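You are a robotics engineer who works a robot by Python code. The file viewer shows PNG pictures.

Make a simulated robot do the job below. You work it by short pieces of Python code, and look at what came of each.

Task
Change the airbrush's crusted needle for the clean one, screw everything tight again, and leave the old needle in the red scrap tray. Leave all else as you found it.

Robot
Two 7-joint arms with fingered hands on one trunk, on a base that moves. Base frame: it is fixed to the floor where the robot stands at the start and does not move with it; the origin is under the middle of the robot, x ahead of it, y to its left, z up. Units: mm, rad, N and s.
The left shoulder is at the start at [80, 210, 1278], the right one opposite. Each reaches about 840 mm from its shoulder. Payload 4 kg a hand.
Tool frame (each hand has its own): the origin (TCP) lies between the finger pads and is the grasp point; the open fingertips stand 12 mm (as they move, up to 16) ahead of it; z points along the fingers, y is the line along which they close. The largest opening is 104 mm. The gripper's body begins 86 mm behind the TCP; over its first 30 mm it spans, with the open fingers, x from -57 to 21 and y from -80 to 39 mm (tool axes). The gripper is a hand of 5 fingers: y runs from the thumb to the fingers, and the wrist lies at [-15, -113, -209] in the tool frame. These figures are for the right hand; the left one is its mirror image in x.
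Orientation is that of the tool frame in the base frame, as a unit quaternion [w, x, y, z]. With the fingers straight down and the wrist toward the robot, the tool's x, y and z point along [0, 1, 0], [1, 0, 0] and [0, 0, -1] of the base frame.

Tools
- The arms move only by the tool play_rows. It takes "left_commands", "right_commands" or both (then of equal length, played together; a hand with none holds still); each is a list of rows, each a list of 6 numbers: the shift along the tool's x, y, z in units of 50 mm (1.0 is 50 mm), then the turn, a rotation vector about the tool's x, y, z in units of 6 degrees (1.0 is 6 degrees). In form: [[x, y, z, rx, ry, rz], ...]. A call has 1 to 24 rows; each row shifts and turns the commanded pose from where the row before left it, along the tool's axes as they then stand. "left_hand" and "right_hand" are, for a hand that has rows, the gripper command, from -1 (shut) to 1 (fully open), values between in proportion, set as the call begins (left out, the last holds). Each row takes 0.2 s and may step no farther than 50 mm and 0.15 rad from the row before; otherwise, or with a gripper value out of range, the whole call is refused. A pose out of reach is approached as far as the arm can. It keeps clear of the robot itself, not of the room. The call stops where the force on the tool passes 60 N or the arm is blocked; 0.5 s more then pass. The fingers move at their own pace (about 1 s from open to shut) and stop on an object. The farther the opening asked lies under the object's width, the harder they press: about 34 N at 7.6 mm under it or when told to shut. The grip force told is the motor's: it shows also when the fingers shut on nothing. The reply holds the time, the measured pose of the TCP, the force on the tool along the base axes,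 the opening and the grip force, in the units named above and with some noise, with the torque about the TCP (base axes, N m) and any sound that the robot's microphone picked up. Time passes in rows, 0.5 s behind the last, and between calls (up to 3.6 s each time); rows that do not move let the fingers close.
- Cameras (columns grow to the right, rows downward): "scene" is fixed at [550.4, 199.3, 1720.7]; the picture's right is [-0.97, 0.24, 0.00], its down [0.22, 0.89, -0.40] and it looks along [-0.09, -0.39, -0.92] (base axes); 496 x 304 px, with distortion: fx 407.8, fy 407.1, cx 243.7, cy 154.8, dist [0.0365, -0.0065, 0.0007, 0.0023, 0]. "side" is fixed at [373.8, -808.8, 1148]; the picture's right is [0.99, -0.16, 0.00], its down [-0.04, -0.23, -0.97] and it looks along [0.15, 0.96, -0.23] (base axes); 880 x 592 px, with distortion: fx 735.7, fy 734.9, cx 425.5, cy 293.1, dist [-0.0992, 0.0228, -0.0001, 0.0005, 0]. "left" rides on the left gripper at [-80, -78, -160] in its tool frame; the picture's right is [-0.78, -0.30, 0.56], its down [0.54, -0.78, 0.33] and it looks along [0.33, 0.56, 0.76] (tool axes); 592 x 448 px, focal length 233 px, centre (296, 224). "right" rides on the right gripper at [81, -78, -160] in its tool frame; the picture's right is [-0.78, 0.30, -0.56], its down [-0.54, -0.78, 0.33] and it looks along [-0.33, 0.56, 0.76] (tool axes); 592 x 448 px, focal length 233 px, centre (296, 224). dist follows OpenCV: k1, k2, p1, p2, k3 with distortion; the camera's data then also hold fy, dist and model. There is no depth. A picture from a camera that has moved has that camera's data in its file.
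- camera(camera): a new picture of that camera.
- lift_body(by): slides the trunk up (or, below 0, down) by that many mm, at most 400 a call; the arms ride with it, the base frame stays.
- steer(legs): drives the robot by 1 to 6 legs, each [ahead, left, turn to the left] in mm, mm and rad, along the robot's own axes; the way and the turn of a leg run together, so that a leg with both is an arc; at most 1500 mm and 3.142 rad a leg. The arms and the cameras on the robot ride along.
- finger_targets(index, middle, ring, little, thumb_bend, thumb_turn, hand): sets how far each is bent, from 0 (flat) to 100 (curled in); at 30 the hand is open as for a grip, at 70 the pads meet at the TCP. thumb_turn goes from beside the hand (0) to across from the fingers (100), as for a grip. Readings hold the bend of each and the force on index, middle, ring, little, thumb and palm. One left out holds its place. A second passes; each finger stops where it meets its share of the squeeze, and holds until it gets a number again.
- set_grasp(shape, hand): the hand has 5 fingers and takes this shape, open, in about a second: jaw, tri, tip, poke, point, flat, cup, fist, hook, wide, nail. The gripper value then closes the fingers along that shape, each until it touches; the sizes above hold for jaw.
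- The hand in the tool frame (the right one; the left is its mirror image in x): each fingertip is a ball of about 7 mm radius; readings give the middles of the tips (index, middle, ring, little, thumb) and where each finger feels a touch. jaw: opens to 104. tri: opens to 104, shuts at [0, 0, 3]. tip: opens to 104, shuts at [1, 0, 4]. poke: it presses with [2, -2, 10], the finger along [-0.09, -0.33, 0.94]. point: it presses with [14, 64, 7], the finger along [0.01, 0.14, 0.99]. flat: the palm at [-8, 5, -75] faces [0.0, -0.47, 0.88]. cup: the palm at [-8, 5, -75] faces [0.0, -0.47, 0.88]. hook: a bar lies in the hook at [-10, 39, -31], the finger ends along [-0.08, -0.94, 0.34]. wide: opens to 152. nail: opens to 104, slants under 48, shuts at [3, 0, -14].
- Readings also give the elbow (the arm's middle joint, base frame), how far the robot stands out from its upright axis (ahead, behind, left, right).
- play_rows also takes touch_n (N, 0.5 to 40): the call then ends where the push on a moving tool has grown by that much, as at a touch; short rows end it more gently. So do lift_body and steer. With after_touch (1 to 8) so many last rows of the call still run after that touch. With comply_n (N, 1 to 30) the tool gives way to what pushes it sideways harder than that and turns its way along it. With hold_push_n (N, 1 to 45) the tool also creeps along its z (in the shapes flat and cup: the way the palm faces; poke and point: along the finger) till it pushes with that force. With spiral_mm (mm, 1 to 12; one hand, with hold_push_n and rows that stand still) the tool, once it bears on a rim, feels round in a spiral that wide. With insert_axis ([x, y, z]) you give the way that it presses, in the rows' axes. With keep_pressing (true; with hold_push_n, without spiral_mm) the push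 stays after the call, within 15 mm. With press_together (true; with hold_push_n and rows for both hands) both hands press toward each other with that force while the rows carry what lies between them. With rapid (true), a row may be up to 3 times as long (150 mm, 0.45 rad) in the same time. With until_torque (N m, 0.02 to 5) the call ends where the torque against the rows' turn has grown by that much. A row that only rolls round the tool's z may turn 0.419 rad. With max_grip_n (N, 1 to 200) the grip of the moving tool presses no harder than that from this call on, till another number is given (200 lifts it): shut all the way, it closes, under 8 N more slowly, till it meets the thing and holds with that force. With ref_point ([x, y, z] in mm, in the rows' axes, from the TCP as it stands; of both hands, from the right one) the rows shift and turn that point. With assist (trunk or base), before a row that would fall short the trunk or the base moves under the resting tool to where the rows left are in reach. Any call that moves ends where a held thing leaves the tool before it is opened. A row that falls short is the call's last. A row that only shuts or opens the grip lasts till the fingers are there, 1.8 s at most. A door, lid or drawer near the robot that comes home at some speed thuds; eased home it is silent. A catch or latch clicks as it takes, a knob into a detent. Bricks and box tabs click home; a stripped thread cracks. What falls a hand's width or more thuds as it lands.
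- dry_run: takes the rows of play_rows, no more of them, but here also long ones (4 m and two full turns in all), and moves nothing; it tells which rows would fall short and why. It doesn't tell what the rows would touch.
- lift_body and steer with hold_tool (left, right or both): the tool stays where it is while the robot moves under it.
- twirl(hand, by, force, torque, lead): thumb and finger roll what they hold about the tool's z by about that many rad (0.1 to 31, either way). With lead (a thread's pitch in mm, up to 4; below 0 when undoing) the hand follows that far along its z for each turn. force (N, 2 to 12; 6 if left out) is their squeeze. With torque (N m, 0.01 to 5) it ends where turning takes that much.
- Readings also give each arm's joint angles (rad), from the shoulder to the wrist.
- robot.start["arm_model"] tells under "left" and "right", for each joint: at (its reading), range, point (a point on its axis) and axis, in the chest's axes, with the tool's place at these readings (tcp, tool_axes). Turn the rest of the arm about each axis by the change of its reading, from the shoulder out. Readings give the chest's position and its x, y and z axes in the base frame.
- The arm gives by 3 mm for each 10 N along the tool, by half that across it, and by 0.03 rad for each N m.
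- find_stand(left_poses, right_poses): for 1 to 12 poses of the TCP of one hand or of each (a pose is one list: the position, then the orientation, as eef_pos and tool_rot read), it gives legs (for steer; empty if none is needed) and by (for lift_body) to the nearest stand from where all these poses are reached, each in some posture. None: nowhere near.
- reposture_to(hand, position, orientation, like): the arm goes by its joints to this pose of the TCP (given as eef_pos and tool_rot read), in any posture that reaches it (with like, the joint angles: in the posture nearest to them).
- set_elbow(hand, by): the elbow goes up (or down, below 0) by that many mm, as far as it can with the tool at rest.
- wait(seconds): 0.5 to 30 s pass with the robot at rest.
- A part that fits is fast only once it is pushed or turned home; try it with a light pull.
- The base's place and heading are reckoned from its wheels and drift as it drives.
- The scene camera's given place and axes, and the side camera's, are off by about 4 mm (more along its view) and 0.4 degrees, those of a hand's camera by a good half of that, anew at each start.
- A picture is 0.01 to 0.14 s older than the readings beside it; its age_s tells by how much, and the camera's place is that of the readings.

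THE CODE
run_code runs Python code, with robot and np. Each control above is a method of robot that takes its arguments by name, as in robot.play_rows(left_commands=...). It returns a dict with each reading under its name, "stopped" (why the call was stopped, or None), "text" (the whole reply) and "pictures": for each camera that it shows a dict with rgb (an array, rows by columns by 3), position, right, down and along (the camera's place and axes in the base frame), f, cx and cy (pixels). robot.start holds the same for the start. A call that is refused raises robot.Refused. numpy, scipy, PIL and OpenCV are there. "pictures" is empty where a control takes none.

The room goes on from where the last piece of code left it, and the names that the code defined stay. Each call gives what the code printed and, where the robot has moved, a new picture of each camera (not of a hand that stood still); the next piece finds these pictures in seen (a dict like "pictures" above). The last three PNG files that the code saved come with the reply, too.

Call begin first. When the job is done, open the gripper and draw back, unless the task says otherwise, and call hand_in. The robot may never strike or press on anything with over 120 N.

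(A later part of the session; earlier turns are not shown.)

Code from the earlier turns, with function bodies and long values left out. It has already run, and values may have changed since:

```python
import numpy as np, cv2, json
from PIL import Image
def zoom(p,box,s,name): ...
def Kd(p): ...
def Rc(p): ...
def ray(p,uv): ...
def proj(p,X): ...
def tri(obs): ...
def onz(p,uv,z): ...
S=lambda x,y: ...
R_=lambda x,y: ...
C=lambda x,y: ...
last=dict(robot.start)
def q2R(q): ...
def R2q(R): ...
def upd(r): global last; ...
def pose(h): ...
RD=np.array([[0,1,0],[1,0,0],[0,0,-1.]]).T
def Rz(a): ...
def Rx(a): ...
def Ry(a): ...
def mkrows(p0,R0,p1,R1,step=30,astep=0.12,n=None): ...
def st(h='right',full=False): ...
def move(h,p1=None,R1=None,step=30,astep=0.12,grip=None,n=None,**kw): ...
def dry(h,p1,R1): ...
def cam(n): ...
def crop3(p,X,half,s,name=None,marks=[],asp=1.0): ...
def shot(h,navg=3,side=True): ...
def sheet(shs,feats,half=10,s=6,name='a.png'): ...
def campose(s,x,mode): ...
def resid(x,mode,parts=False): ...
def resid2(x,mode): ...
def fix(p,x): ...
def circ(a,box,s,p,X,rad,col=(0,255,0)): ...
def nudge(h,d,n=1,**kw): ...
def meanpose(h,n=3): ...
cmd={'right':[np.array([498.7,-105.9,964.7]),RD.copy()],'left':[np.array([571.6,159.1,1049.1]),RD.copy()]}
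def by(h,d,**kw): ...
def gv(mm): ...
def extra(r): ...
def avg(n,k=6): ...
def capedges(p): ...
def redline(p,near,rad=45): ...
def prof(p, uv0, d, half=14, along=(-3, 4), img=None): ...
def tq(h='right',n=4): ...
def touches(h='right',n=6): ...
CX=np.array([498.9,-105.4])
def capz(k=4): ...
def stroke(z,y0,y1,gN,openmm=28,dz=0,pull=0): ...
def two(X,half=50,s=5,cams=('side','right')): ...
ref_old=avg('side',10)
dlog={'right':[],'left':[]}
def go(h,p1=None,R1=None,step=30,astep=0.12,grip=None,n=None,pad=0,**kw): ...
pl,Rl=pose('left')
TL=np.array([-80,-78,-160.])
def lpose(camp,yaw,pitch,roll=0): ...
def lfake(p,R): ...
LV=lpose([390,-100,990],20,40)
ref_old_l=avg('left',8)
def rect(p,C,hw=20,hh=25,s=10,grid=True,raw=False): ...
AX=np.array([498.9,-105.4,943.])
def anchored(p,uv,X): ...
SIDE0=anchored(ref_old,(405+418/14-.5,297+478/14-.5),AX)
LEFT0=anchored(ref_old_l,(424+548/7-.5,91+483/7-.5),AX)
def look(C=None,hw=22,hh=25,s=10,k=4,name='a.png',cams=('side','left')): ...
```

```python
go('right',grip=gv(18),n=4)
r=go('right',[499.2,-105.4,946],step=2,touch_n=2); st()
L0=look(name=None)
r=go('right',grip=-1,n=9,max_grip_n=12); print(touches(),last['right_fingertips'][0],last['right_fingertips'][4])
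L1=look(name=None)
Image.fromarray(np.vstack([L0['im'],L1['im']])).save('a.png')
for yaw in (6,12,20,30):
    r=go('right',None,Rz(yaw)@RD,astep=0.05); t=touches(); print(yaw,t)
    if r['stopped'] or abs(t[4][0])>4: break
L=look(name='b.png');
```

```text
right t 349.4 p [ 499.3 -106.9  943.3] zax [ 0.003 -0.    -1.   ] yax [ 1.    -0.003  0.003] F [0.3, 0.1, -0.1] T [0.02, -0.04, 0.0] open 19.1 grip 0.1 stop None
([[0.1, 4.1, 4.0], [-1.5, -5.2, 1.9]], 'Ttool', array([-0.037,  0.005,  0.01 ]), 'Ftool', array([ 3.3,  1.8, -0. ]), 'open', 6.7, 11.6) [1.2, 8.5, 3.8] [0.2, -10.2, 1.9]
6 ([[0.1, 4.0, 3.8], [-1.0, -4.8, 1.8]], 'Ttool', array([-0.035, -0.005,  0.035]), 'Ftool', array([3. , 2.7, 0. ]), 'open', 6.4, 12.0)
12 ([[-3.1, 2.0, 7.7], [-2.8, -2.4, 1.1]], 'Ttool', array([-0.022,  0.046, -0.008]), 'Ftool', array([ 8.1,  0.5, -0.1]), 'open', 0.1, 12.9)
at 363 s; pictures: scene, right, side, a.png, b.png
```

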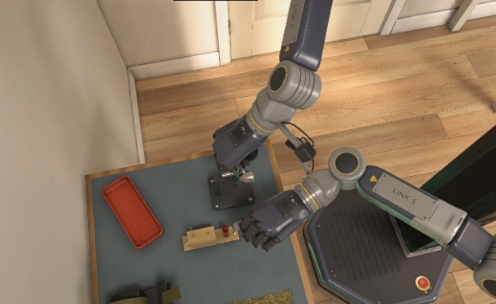

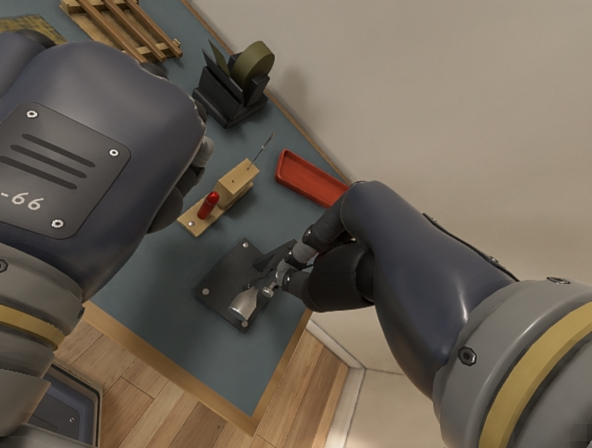

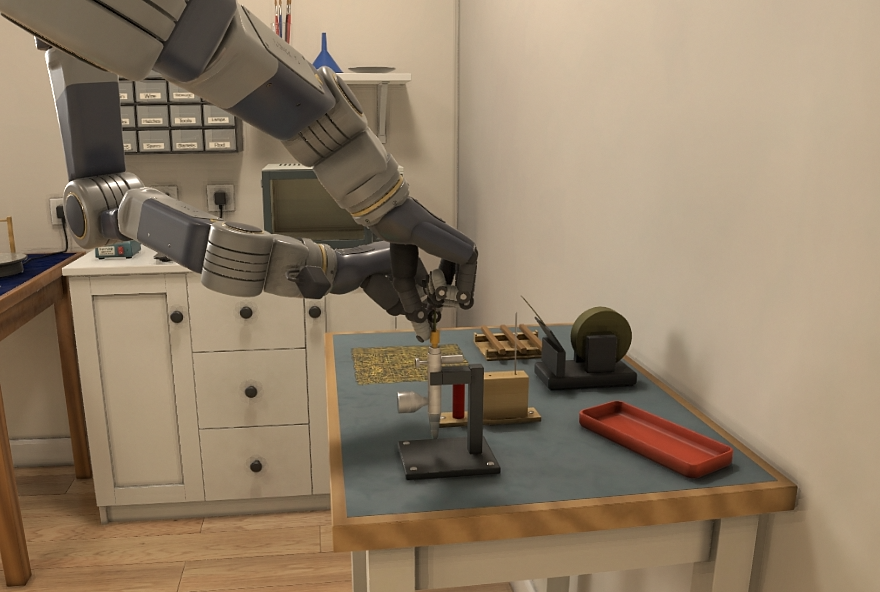

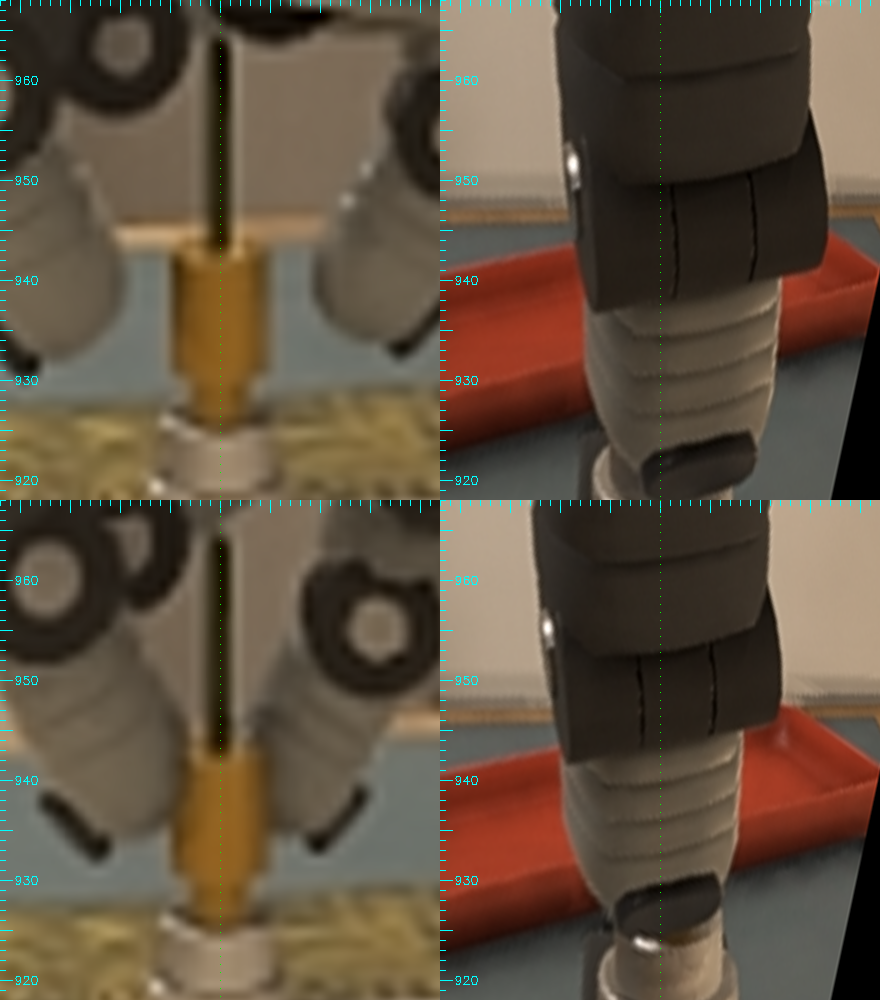

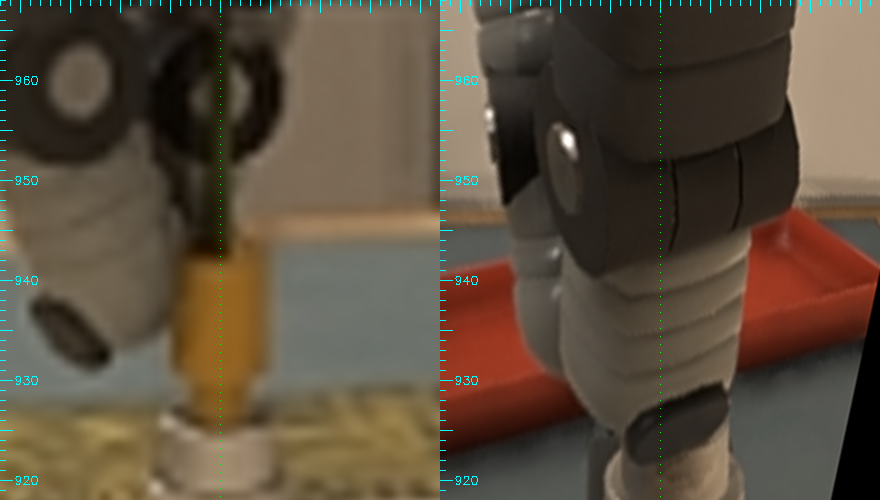

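```python
r=by('right',[-0.6,3,0],n=1,grip=gv(20),pad=6); st(full=True); extra(r)
r=go('right',[499.2,-105.4,946],RD); st(full=True); extra(r)
L=look(name='a.png')
r=go('right',None,Rz(90)@RD); st(full=True); extra(r)
L=look(name='b.png');
```

```text
right t 364.7 p [ 497.8 -103.8  943.5] zax [ 0.004  0.005 -1.   ] yax [0.98  0.201 0.005] F [0.0, -0.1, 0.3] T [0.0, 0.03, 0.04] open 20.8 grip 0.1 stop None
  tips [[0.2, 16.9, 4.2], [-8.9, -3.8, -46.6], [-24.6, -7.1, -55.9], [-35.7, -8.4, -62.0], [0.6, -17.5, 3.6]] ff [0.0, 0.0, 0.0, 0.1, 0.1, 0.1] bend [61.0, 93.0, 95.0, 96.0, 62.0, 100.0] j [0.733, 1.171, -1.939, 1.709, 0.478, -0.956, 1.197]
right_mean force: [-0.32, 0.62, 0.1]
right t 365.7 p [ 499.5 -107.2  943.5] zax [ 0.008  0.003 -1.   ] yax [ 1.    -0.008  0.008] F [-0.4, 0.2, 0.4] T [0.01, -0.01, -0.02] open 20.8 grip 0.0 stop None
  tips [[0.2, 16.9, 4.2], [-8.9, -3.8, -46.6], [-24.6, -7.1, -55.9], [-35.7, -8.4, -62.0], [0.6, -17.5, 3.6]] ff [0.0, 0.0, 0.0, 0.0, 0.0, 0.1] bend [61.0, 93.0, 95.0, 96.0, 62.0, 100.0] j [0.689, 1.11, -1.894, 1.71, 0.396, -1.147, 1.381]

right t 368.9 p [ 497.4 -106.   942.3] zax [ 0.004  0.008 -1.   ] yax [0.006 1.    0.008] F [-0.4, 0.1, 0.0] T [-0.02, 0.01, -0.01] open 20.8 grip 0.1 stop None
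  tips [[0.2, 16.9, 4.2], [-8.9, -3.8, -46.6], [-24.6, -7.1, -55.9], [-35.7, -8.4, -62.0], [0.6, -17.5, 3.6]] ff [0.0, 0.0, 0.0, 0.0, 0.0, 0.0] bend [61.0, 93.0, 95.0, 96.0, 62.0, 100.0] j [0.674, 1.271, -1.848, 1.23, 2.032, -0.904, -1.269]
at 369 s; pictures: scene, right, side, a.png, b.png
```

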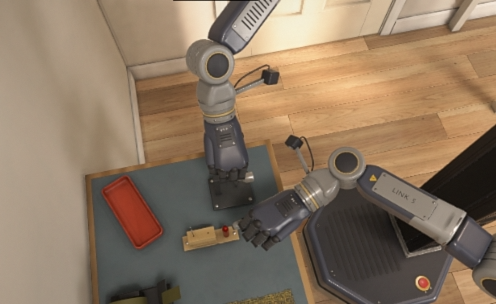

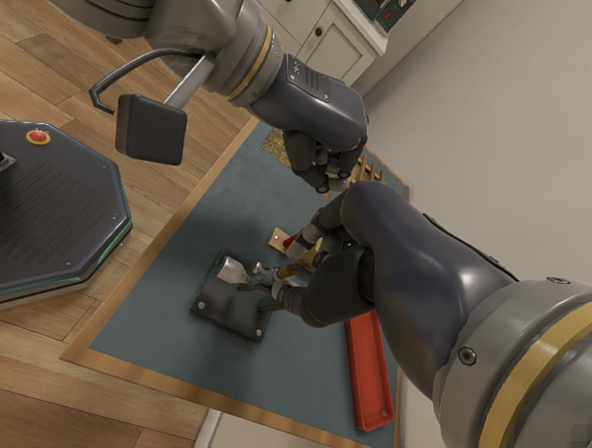

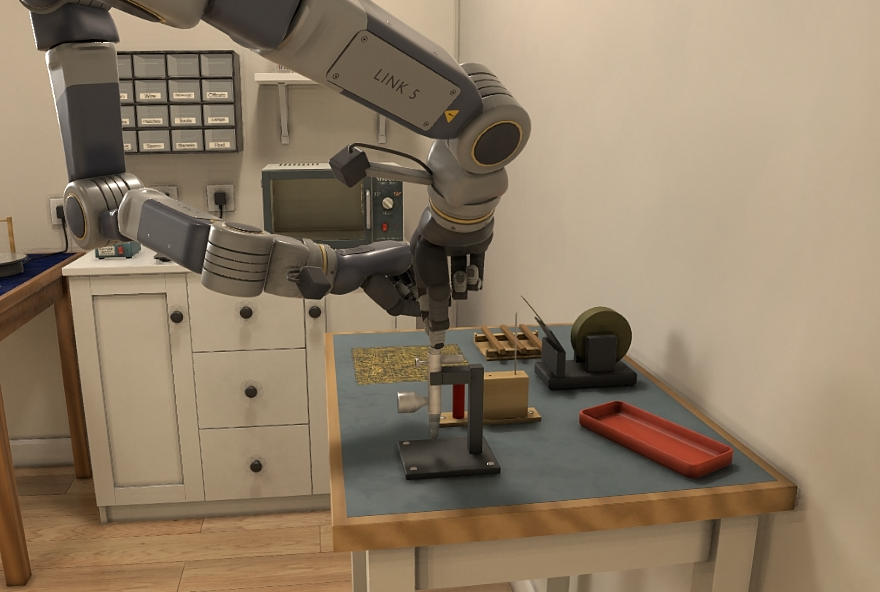

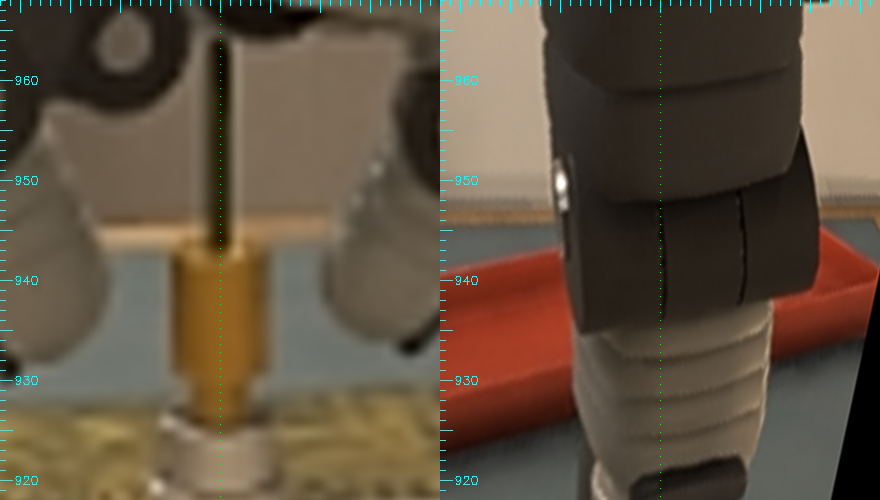

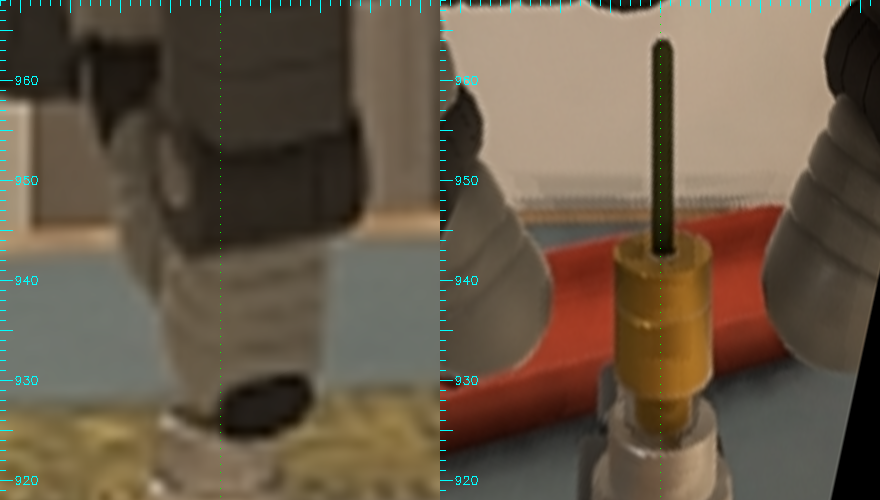

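```python
r=by('right',[0,0,60],step=10,touch_n=3)
r=upd(robot.set_grasp(shape='tri',hand='right')); st(full=True)
for mm in (30,18,10):
    go('right',grip=gv(mm),n=7); print(mm,last['right_opening'],last['right_fingertips'])
L=look([499,-105,1000],hw=30,hh=30,s=8,name='a.png')
```

```text
right t 372.7 p [ 499.2 -107.  1003.2] zax [ 0.     0.006 -1.   ] yax [0.01  1.    0.006] F [0.0, -1.1, -0.3] T [-0.01, -0.02, -0.01] open 95.4 grip 0.1 stop None
  tips [[7.9, 56.6, 2.9], [-9.2, 53.9, 4.1], [-24.6, -7.1, -55.9], [-35.7, -8.4, -62.0], [0.1, -59.0, 1.6]] ff [0.0, 0.1, 0.0, 0.1, 0.1, 0.0] bend [31.0, 34.0, 95.0, 96.0, 33.0, 97.0] j [0.702, 1.4, -1.798, 1.333, 2.066, -0.962, -1.164]
30 29.9 [[8.0, 21.6, 3.6], [-8.6, 22.1, 3.8], [-24.8, -7.1, -54.5], [-35.7, -8.4, -62.0], [0.2, -22.6, 3.5]]
18 18.2 [[9.7, 15.7, 4.1], [-9.0, 16.2, 3.7], [-24.8, -7.1, -54.5], [-35.7, -8.4, -62.0], [0.1, -17.0, 2.9]]
10 8.6 [[8.7, 12.1, 3.7], [-8.2, 12.4, 3.9], [-24.5, -7.3, -55.8], [-36.7, -7.2, -61.6], [0.8, -13.1, 3.1]]
at 380 s; pictures: scene, right, side, a.png
```

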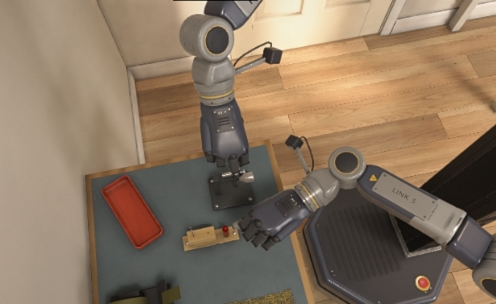

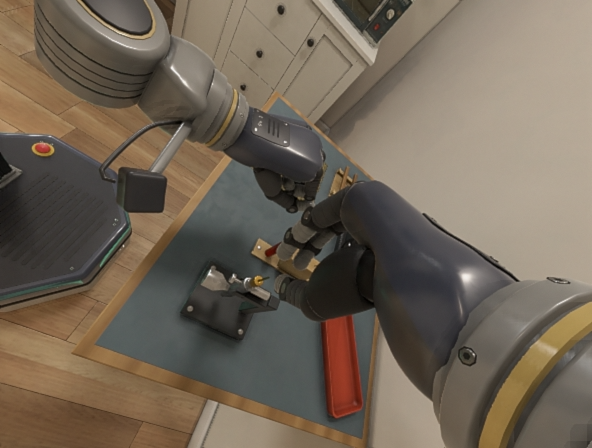

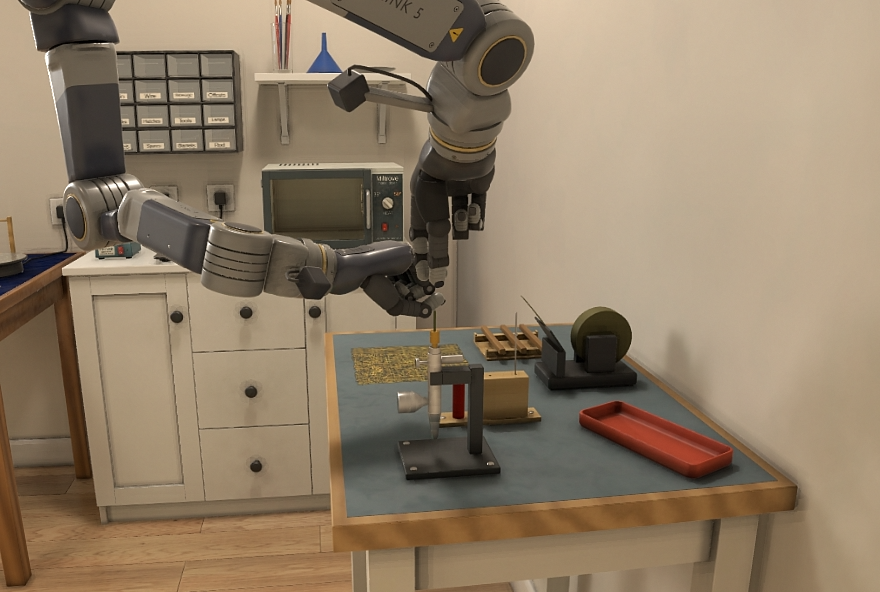

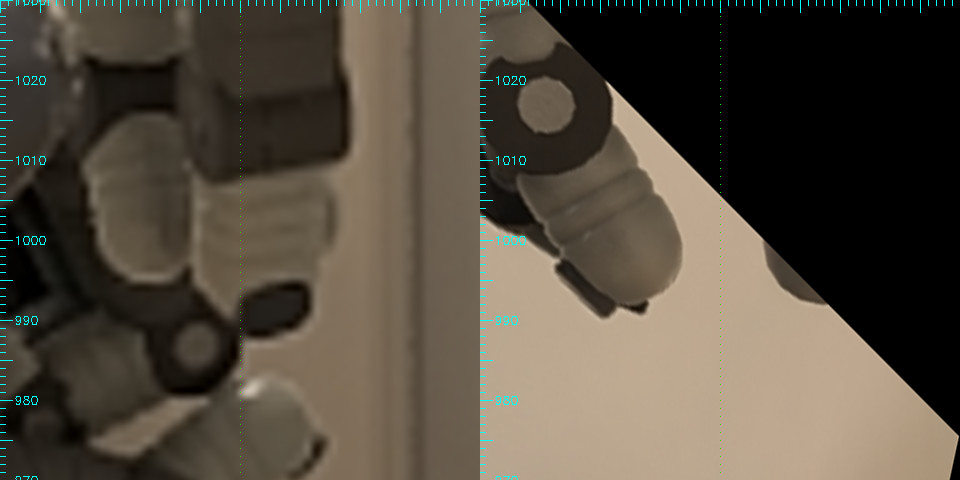

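```python
r=upd(robot.set_grasp(shape='tip',hand='right'))
go('right',grip=gv(18),n=6)
NC=np.array([499.5,-106.0])
def ppos(C,z,yaw,ox=0.7):
    R=Rz(yaw)@RD; return np.r_[C,z]-R@np.array([ox,0,0]),R
def garc(C,z0,z1,y0,y1,deg=6,**kw):
    # rotate about the pinch point
    n=max(1,int(np.ceil(abs(y1-y0)/deg))); rows=[]; p0,R0=cmd['right']
    dp=p0-ppos(C,z0,y0)[0]
    for i in range(1,n+1):
        p1,R1=ppos(C,z0+(z1-z0)*i/n,y0+(y1-y0)*i/n); p1=p1+dp*(1-i/n)
        rows+=mkrows(p0,R0,p1,R1,n=1); p0,R0=p1,R1
    pad=kw.pop('pad',0)
    r=upd(robot.play_rows(right_commands=(rows+[[0]*6]*pad)[:24],**kw))
    if r['stopped']: print('STOP',r['stopped']); pm,Rm=pose('right'); cmd['right']=[pm-np.mean(dlog['right'][-8:],0),Rm]
    else: cmd['right']=[p0,R0]
    return r
def nutview(name=None,k=6):
    p=avg('left',k); q=dict(LEFT0); q['f32']=p['f32']; return rect(q,[498.9,-105.4,936],10,16,20)
nv0=nutview()
go('right',*ppos(NC,990,0)); r=go('right',*ppos(NC,945,0),step=5,touch_n=3); st()
for it in range(3):
    r=go('right',grip=-1,n=9,max_grip_n=7); t=touches(n=4); print(t)
    if abs(t[4][0])<0.7: break
    go('right',grip=gv(18),n=3); by('right',cmd['right'][1]@np.array([-t[4][0]*0.45,t[4][1]*0.2,0]),n=1); print(cmd['right'][0])
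```

```text
right t 388.7 p [ 498.1 -107.2  941.9] zax [ 0.001  0.004 -1.   ] yax [ 1.    -0.     0.001] F [-0.1, -0.1, -0.9] T [0.01, -0.01, 0.02] open 16.6 grip 0.1 stop None
([[1.6, 5.1, 5.2], [2.0, -4.8, 3.0]], 'Ttool', array([-0.018, -0.02 , -0.008]), 'Ftool', array([-0.6,  0.9,  0.1]), 'open', 5.6, 3.1)
at 393 s; pictures: scene, right, side
```

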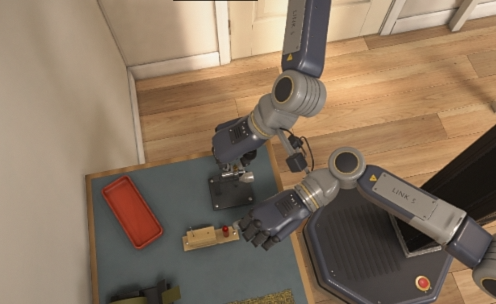

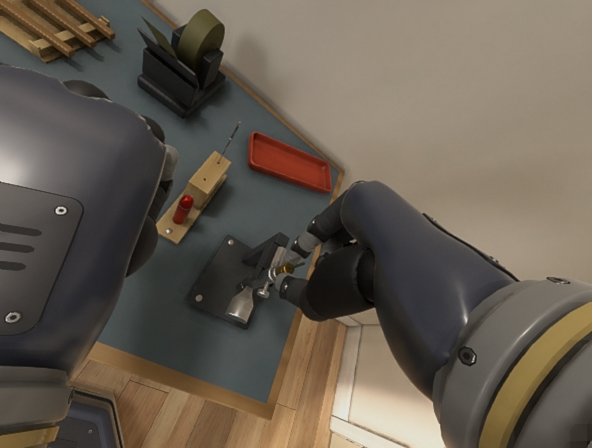

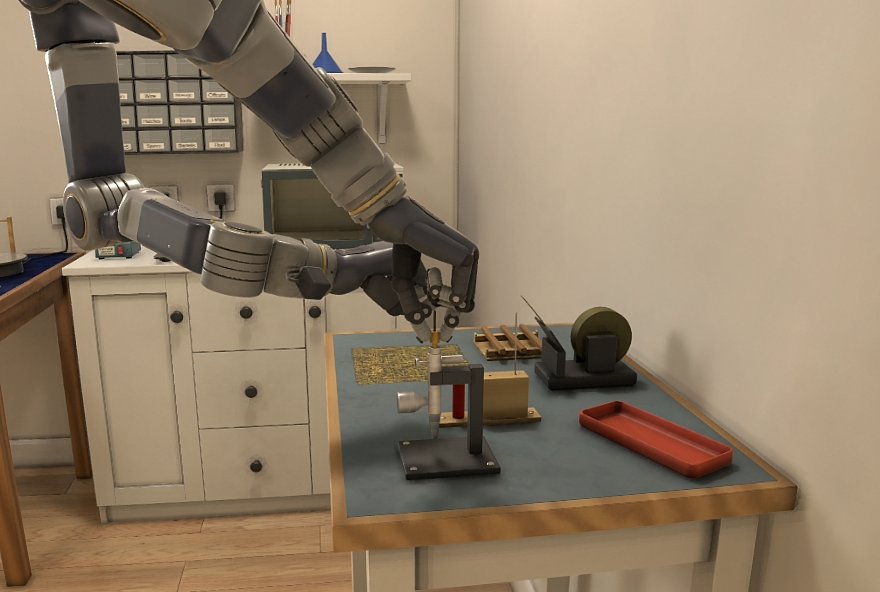

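```python
y0=0
for yaw in (8,16,30,50,70,90):
    r=garc(NC,945,945,y0,yaw,deg=4); y0=yaw; t=touches(n=10); print(yaw,t,last['right_finger forces'])
    if r['stopped'] or abs(t[4][0])>3: break
L=look(name='a.png')
go('right',grip=gv(18),n=4)
nv1=nutview()
Image.fromarray(np.hstack([nv0,nv1])).save('b.png')
```

```text
8 ([[0.5, 5.0, 4.2], [0.9, -5.1, 2.5]], 'Ttool', array([-0.016, -0.003,  0.001]), 'Ftool', array([0.1, 3.1, 0.1]), 'open', 5.4, 7.3) [8.1, 0.1, 0.0, 0.1, 5.0, 0.1]
16 ([[0.9, 4.0, 4.1], [0.7, -5.0, 3.0]], 'Ttool', array([-0.002, -0.006, -0.005]), 'Ftool', array([-0.1,  1.5,  0. ]), 'open', 5.3, 6.3) [6.8, 0.0, 0.0, 0.0, 5.3, 0.1]
30 ([[2.1, 5.0, 3.9], [1.2, -4.8, 1.9]], 'Ttool', array([-0.03 , -0.007,  0.022]), 'Ftool', array([-1.1,  2.8, -0.1]), 'open', 6.5, 6.8) [7.7, 0.0, 0.1, 0.0, 4.6, 0.1]
50 ([[3.1, 5.0, 3.9], [1.5, -4.0, 1.9]], 'Ttool', array([ 0.001, -0.023,  0.04 ]), 'Ftool', array([-4.9,  2.8, -0. ]), 'open', 7.4, 7.1) [7.9, 0.0, 0.0, 0.0, 4.2, 0.0]
at 421 s; pictures: scene, right, side, a.png, b.png
```

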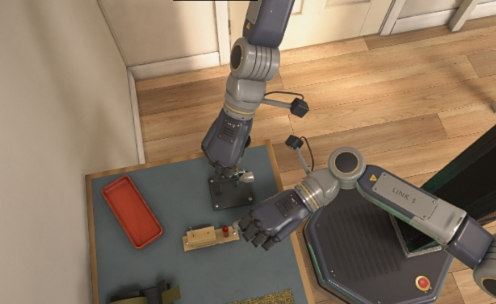

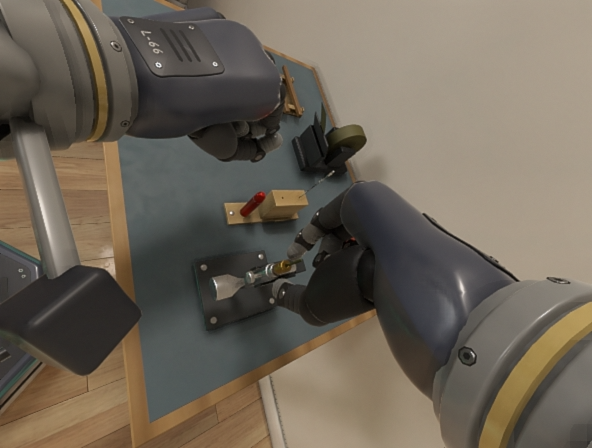

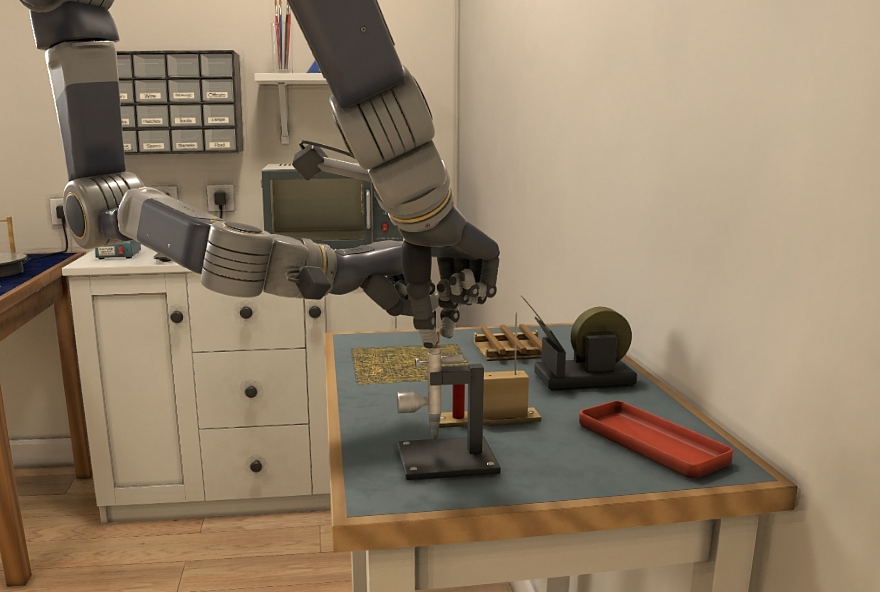

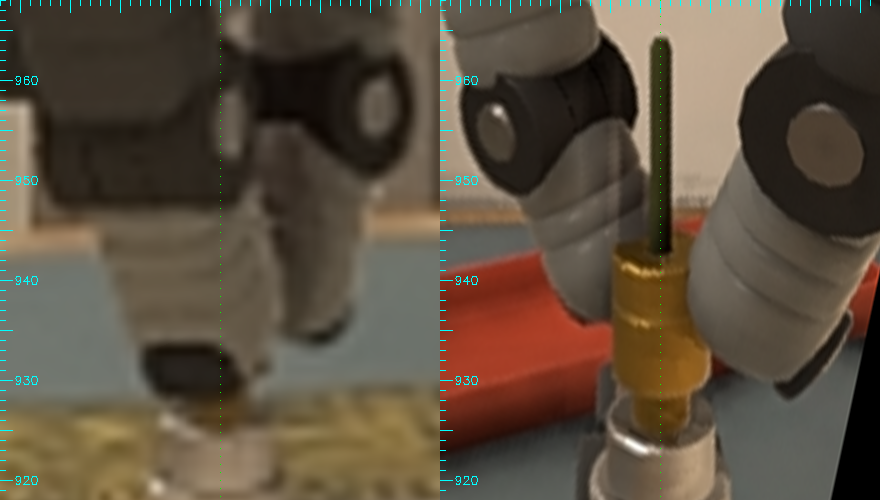

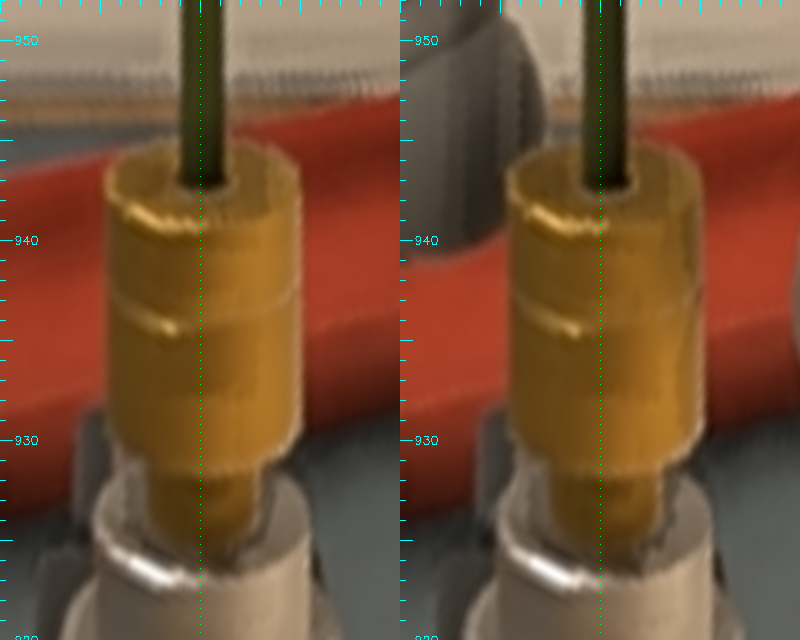

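```python
def centre(C,z,yaw,gN,openmm=18,tol=0.7,pre=8,verbose=True):
    # returns the pinch centre found by the side force; ends gripping
    C=np.array(C,float)
    go('right',grip=gv(openmm),n=2)
    go('right',*ppos(C,z,yaw-pre),astep=0.13); go('right',*ppos(C,z,yaw))
    for it in range(4):
        r=go('right',grip=-1,n=10,max_grip_n=gN); r=upd(robot.wait(seconds=1.0))
        f=np.array(r['right_mean force'])@cmd['right'][1]
        if verbose: print('  centre',C.round(2),'F',f.round(1),'grip',last['right_grasp_force'],last['right_finger forces'][0],last['right_finger forces'][4],'open',last['right_opening'])
        if abs(f[0])<tol and abs(f[1])<2 or it==3: break
        go('right',grip=gv(openmm),n=3)
        C=C+(cmd['right'][1]@np.array([np.clip(-f[0]*3.2/gN,-1,1),np.clip(f[1]*0.2,-.7,.7),0]))[:2]
        go('right',*ppos(C,z,yaw),n=1)
    return C
C=centre(NC,945,30,10)
print(touches(n=6))
r=garc(C,945,945,30,60,deg=3,until_torque=0.03); print(r['text'].split('\n')[-1]); st(); print(touches(n=4))
p,R=pose('right'); print(np.degrees(np.arctan2(R[1,1],R[0,1])))
```

```text
centre [ 499.5 -106. ] F [-1.2 -0.1  0. ] grip 7.5 6.9 6.7 open 6.6
  centre [ 499.29 -105.69] F [-2.   1.7 -0.2] grip 10.1 10.5 8.7 open 4.2
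  centre [ 499.26 -104.96] F [-1.   1.3 -0.3] grip 9.9 10.3 8.8 open 6.1
  centre [ 499.32 -104.56] F [-1.1  0.9 -0.5] grip 9.5 11.0 10.0 open 2.0
([[1.9, 4.7, 4.6], [-0.2, -4.9, 3.0]], 'Ttool', array([-0.026,  0.006,  0.027]), 'Ftool', array([-1. ,  1. , -0.5]), 'open', 2.0, 10.0)
chest axes: [[1.0, 0.0, -0.0011], [0.0, 1.0, 0.0002], [0.0011, -0.0002, 1.0]]
right t 451.0 p [ 493.4 -104.4  944.1] zax [-0.002  0.009 -1.   ] yax [0.5   0.866 0.007] F [-7.7, 1.6, 1.1] T [0.06, 0.08, -0.03] open 1.7 grip 9.8 stop None
([[-1.2, 0.7, 3.8], [-3.3, -2.5, 2.4]], 'Ttool', array([-0.005,  0.026, -0.007]), 'Ftool', array([ 7.1, -2.7, -0.6]), 'open', 1.8, 10.1)
59.98078168489125
at 453 s; pictures: scene, right, side
```

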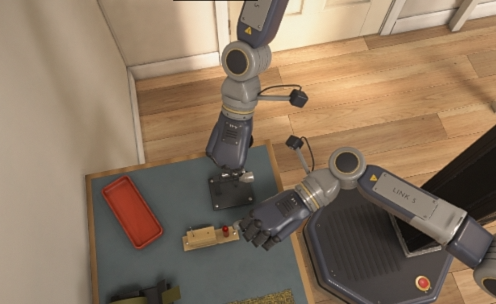

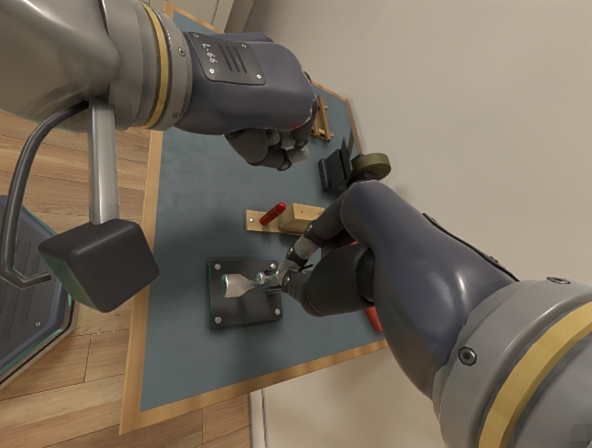

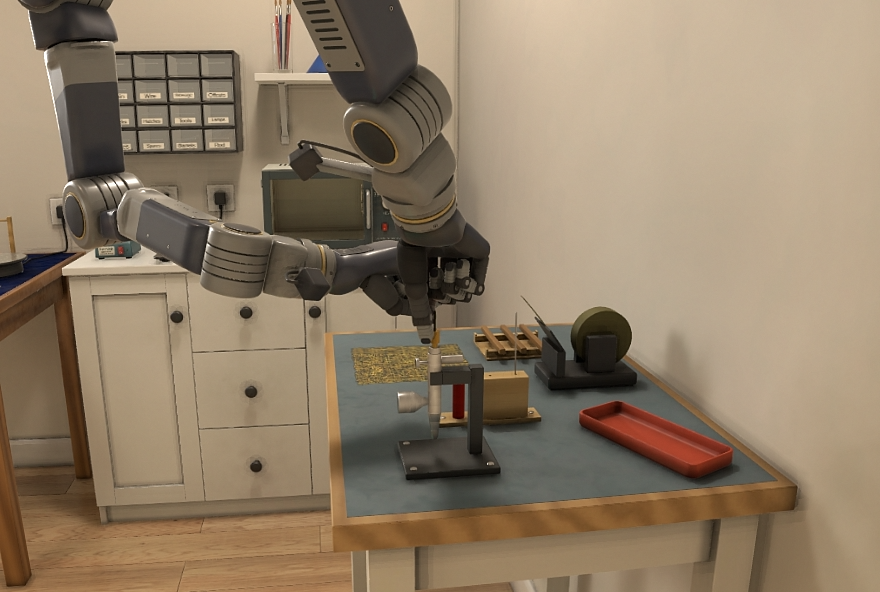

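```python
L0=look(name=None)
r=go('right',grip=gv(18),n=6); st(full=True)
L1=look(name=None); Image.fromarray(np.vstack([L0['im'],L1['im']])).save('a.png')
for i in range(3):
    upd(robot.wait(seconds=1)); print(last['right_eef_pos'],last['right_tool_rot'],cmd['right'][0].round(1))
nv2=nutview()
Image.fromarray(np.hstack([nv0,nv2])).save('b.png')
```

```text
right t 456.3 p [ 490.3 -105.9  942.7] zax [-0.01   0.009 -1.   ] yax [0.499 0.867 0.003] F [0.1, 0.2, -0.2] T [-0.02, 0.03, 0.0] open 17.9 grip 0.2 stop None
  tips [[0.3, 15.8, 3.8], [-7.8, -3.1, -47.5], [-25.2, -7.4, -54.3], [-35.9, -7.8, -62.2], [0.2, -16.8, 2.6]] ff [0.1, 0.0, 0.1, 0.0, 0.0, 0.0] bend [62.0, 93.0, 95.0, 96.0, 63.0, 100.0] j [0.44, 1.731, -2.564, 1.508, 0.457, 0.168, 1.283]
[490.3, -105.9, 942.7] [-0.006, 0.258, 0.966, 0.003] [ 499.9 -104.9  945. ]
[490.3, -105.9, 942.7] [-0.006, 0.258, 0.966, 0.003] [ 499.9 -104.9  945. ]
[490.3, -105.9, 942.7] [-0.006, 0.258, 0.966, 0.003] [ 499.9 -104.9  945. ]
at 459 s; pictures: scene, right, side, a.png, b.png
```

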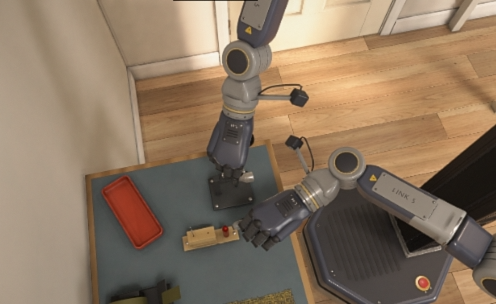

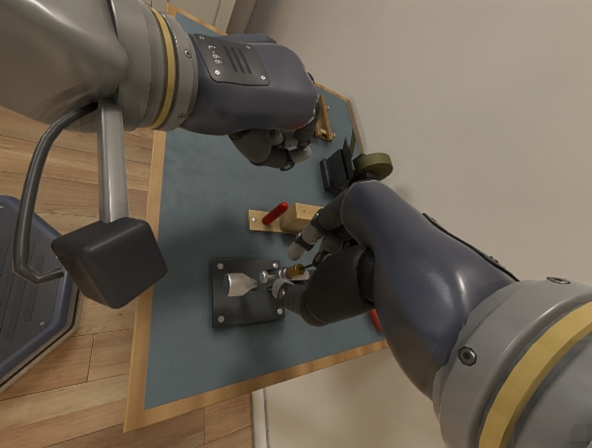

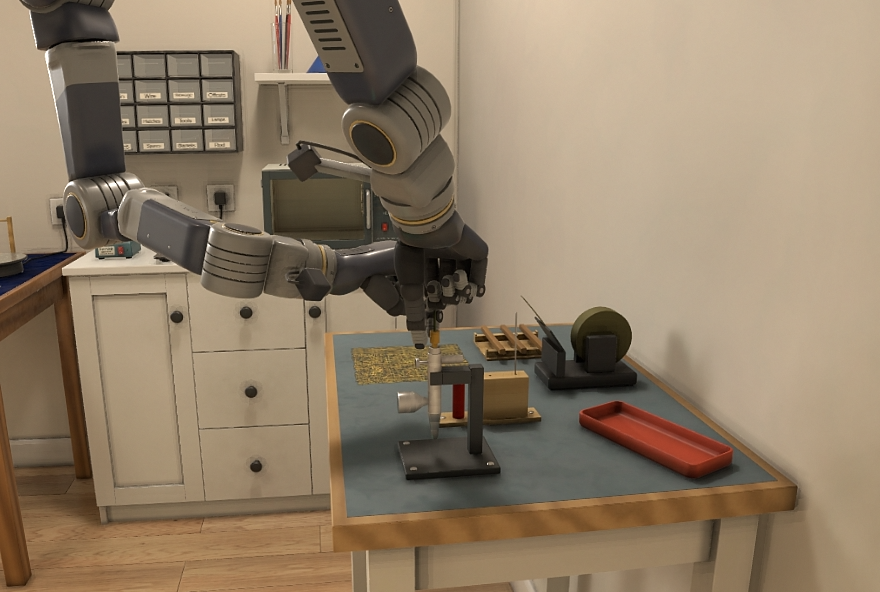

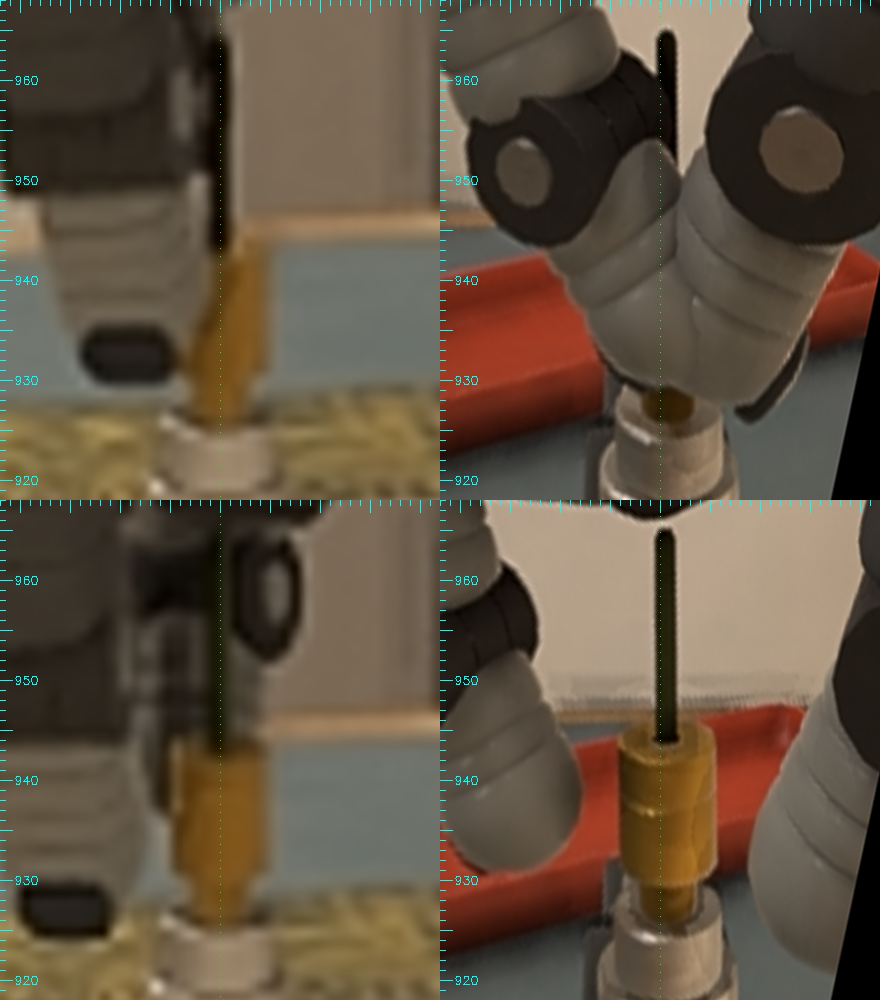

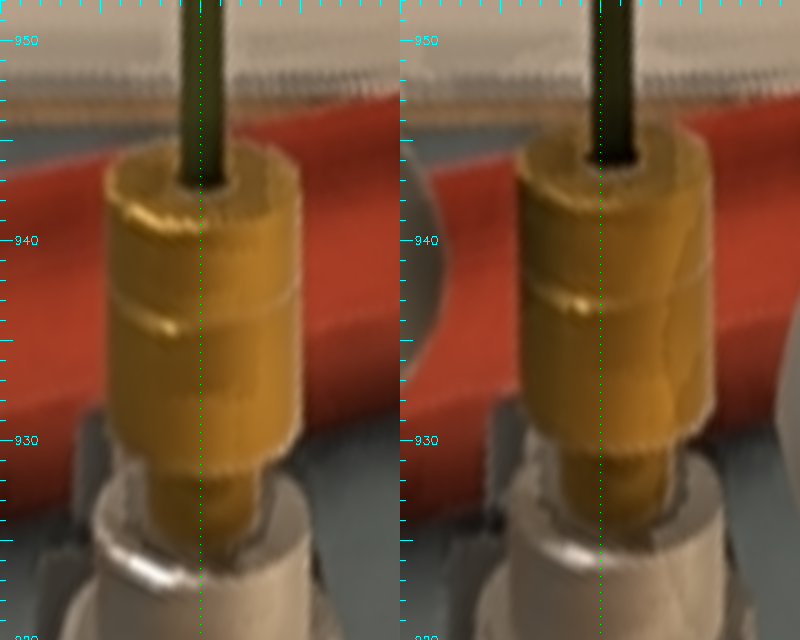

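```python
r=by('right',[0,0,60],step=6,touch_n=4); st(full=True); print(last['right_elbow'])
r=go('right',[499.5,-106,1020],Rz(20)@RD); st(full=True); print(last['right_elbow'])
r=upd(robot.set_elbow(hand='right',by=-250)); st(full=True); print(last['right_elbow']); extra(r)
```

```text
right t 463.6 p [ 497.2 -107.5 1003.3] zax [ 0.  0. -1.] yax [0.506 0.863 0.   ] F [0.0, 0.0, -0.2] T [0.03, -0.01, 0.01] open 17.9 grip 0.1 stop None
  tips [[0.3, 15.8, 3.8], [-7.8, -3.1, -47.5], [-25.2, -7.4, -54.3], [-35.9, -7.8, -62.2], [0.2, -16.8, 2.6]] ff [0.0, 0.0, 0.0, 0.0, 0.0, 0.0] bend [62.0, 93.0, 95.0, 96.0, 63.0, 100.0] j [0.625, 1.765, -2.264, 1.597, -0.857, 0.281, 2.494]
[308.1, -389.8, 1409.2]
right t 466.3 p [ 497.8 -110.5 1015.6] zax [ 0.002  0.003 -1.   ] yax [0.909 0.416 0.003] F [-0.2, 0.2, -0.3] T [0.03, -0.03, 0.0] open 17.8 grip 0.1 stop None
  tips [[0.3, 15.8, 3.8], [-7.8, -3.1, -47.5], [-25.2, -7.4, -54.3], [-35.9, -7.8, -62.2], [0.2, -16.8, 2.6]] ff [0.0, 0.0, 0.0, 0.0, 0.1, 0.0] bend [62.0, 93.0, 95.0, 96.0, 63.0, 100.0] j [0.255, 0.36, -0.457, 1.812, -2.864, 1.485, 3.012]
[165.8, -240.4, 1048.7]
right t 466.8 p [ 497.6 -110.4 1015.5] zax [ 0.004  0.002 -1.   ] yax [0.909 0.417 0.004] F [0.1, 0.4, -0.1] T [0.0, -0.02, -0.02] open 17.8 grip 0.1 stop None
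  tips [[0.3, 15.8, 3.8], [-7.8, -3.1, -47.5], [-25.2, -7.4, -54.3], [-35.9, -7.8, -62.2], [0.2, -16.8, 2.6]] ff [0.0, 0.0, 0.1, 0.1, 0.0, 0.0] bend [62.0, 93.0, 95.0, 96.0, 63.0, 100.0] j [0.255, 0.363, -0.461, 1.81, -2.862, 1.484, 3.012]
[165.8, -240.4, 1048.7]
right hand out of reach, approached as far as the arm can: row 1
at 467 s; pictures: scene, right, side
```

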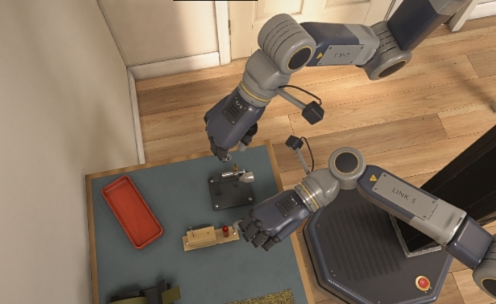

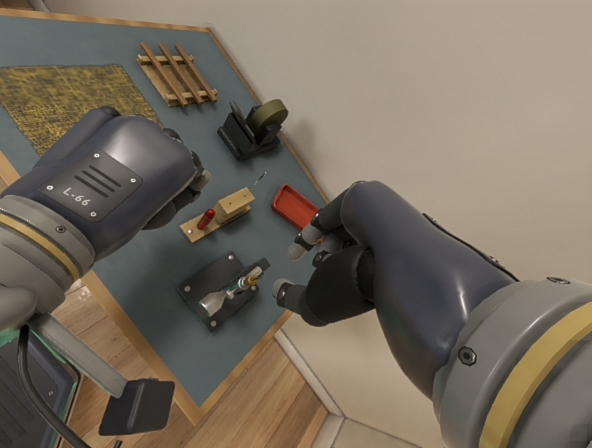

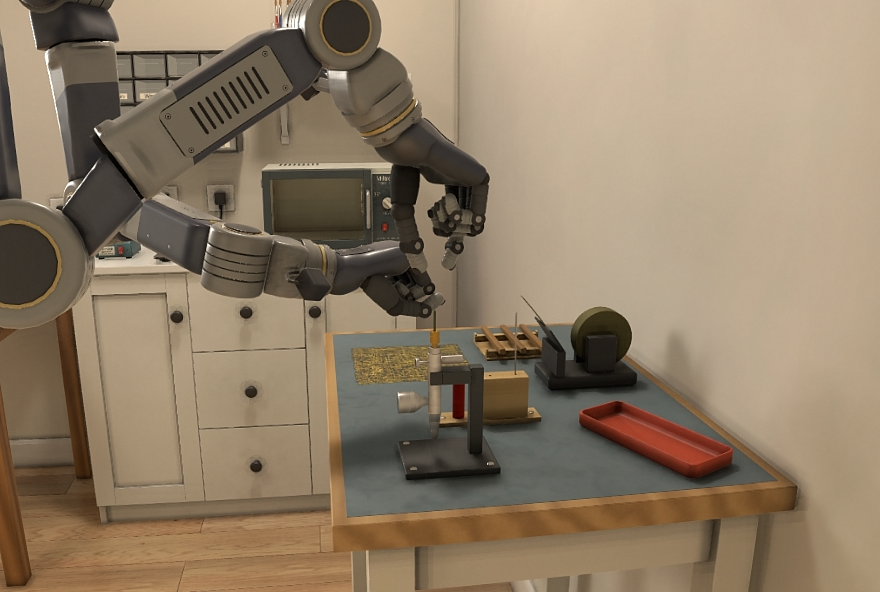

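```python
p,R=pose('right'); cmd['right']=[p,R]
print(dry('right',[490,-230,1100],Rz(45)@RD))
r=go('right',[495,-115,1070],Rz(35)@RD); st(full=True); extra(r)
r=go('right',[490,-230,1100],Rz(45)@RD); st(full=True); extra(r); print(last['right_elbow'])
```

```text
every row is in reach
right fingertips at the last pose, as now bent (base frame): [[501.0, -218.0, 1096.0], [494.0, -237.0, 1147.0], [503.0, -252.0, 1155.0], [510.0, -261.0, 1162.0], [478.0, -241.0, 1097.0]]
right t 467.7 p [ 495.5 -113.6 1071.3] zax [-0.003  0.006 -1.   ] yax [0.816 0.578 0.001] F [-0.4, -0.7, 0.0] T [-0.01, -0.02, -0.02] open 17.8 grip 0.1 stop None
  tips [[0.3, 15.8, 3.8], [-7.8, -3.1, -47.5], [-25.2, -7.4, -54.3], [-35.9, -7.8, -62.2], [0.2, -16.8, 2.6]] ff [0.0, 0.1, 0.0, 0.0, 0.0, 0.0] bend [62.0, 93.0, 95.0, 96.0, 63.0, 100.0] j [0.276, 0.524, -0.417, 1.829, -2.66, 1.676, 2.892]

right t 469.0 p [ 490.5 -228.7 1099.9] zax [ 0.001  0.002 -1.   ] yax [0.705 0.709 0.002] F [-0.6, -0.3, -0.4] T [0.05, 0.0, 0.01] open 17.8 grip 0.0 stop None
  tips [[0.3, 15.8, 3.8], [-7.8, -3.1, -47.5], [-25.2, -7.4, -54.3], [-35.9, -7.8, -62.2], [0.2, -16.8, 2.6]] ff [0.0, 0.0, 0.1, 0.0, 0.0, 0.1] bend [62.0, 93.0, 95.0, 96.0, 63.0, 100.0] j [0.525, 0.646, -0.279, 1.738, -2.379, 1.874, 2.505]

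[219.7, -298.2, 1084.6]
at 469 s; pictures: scene, right, side
```

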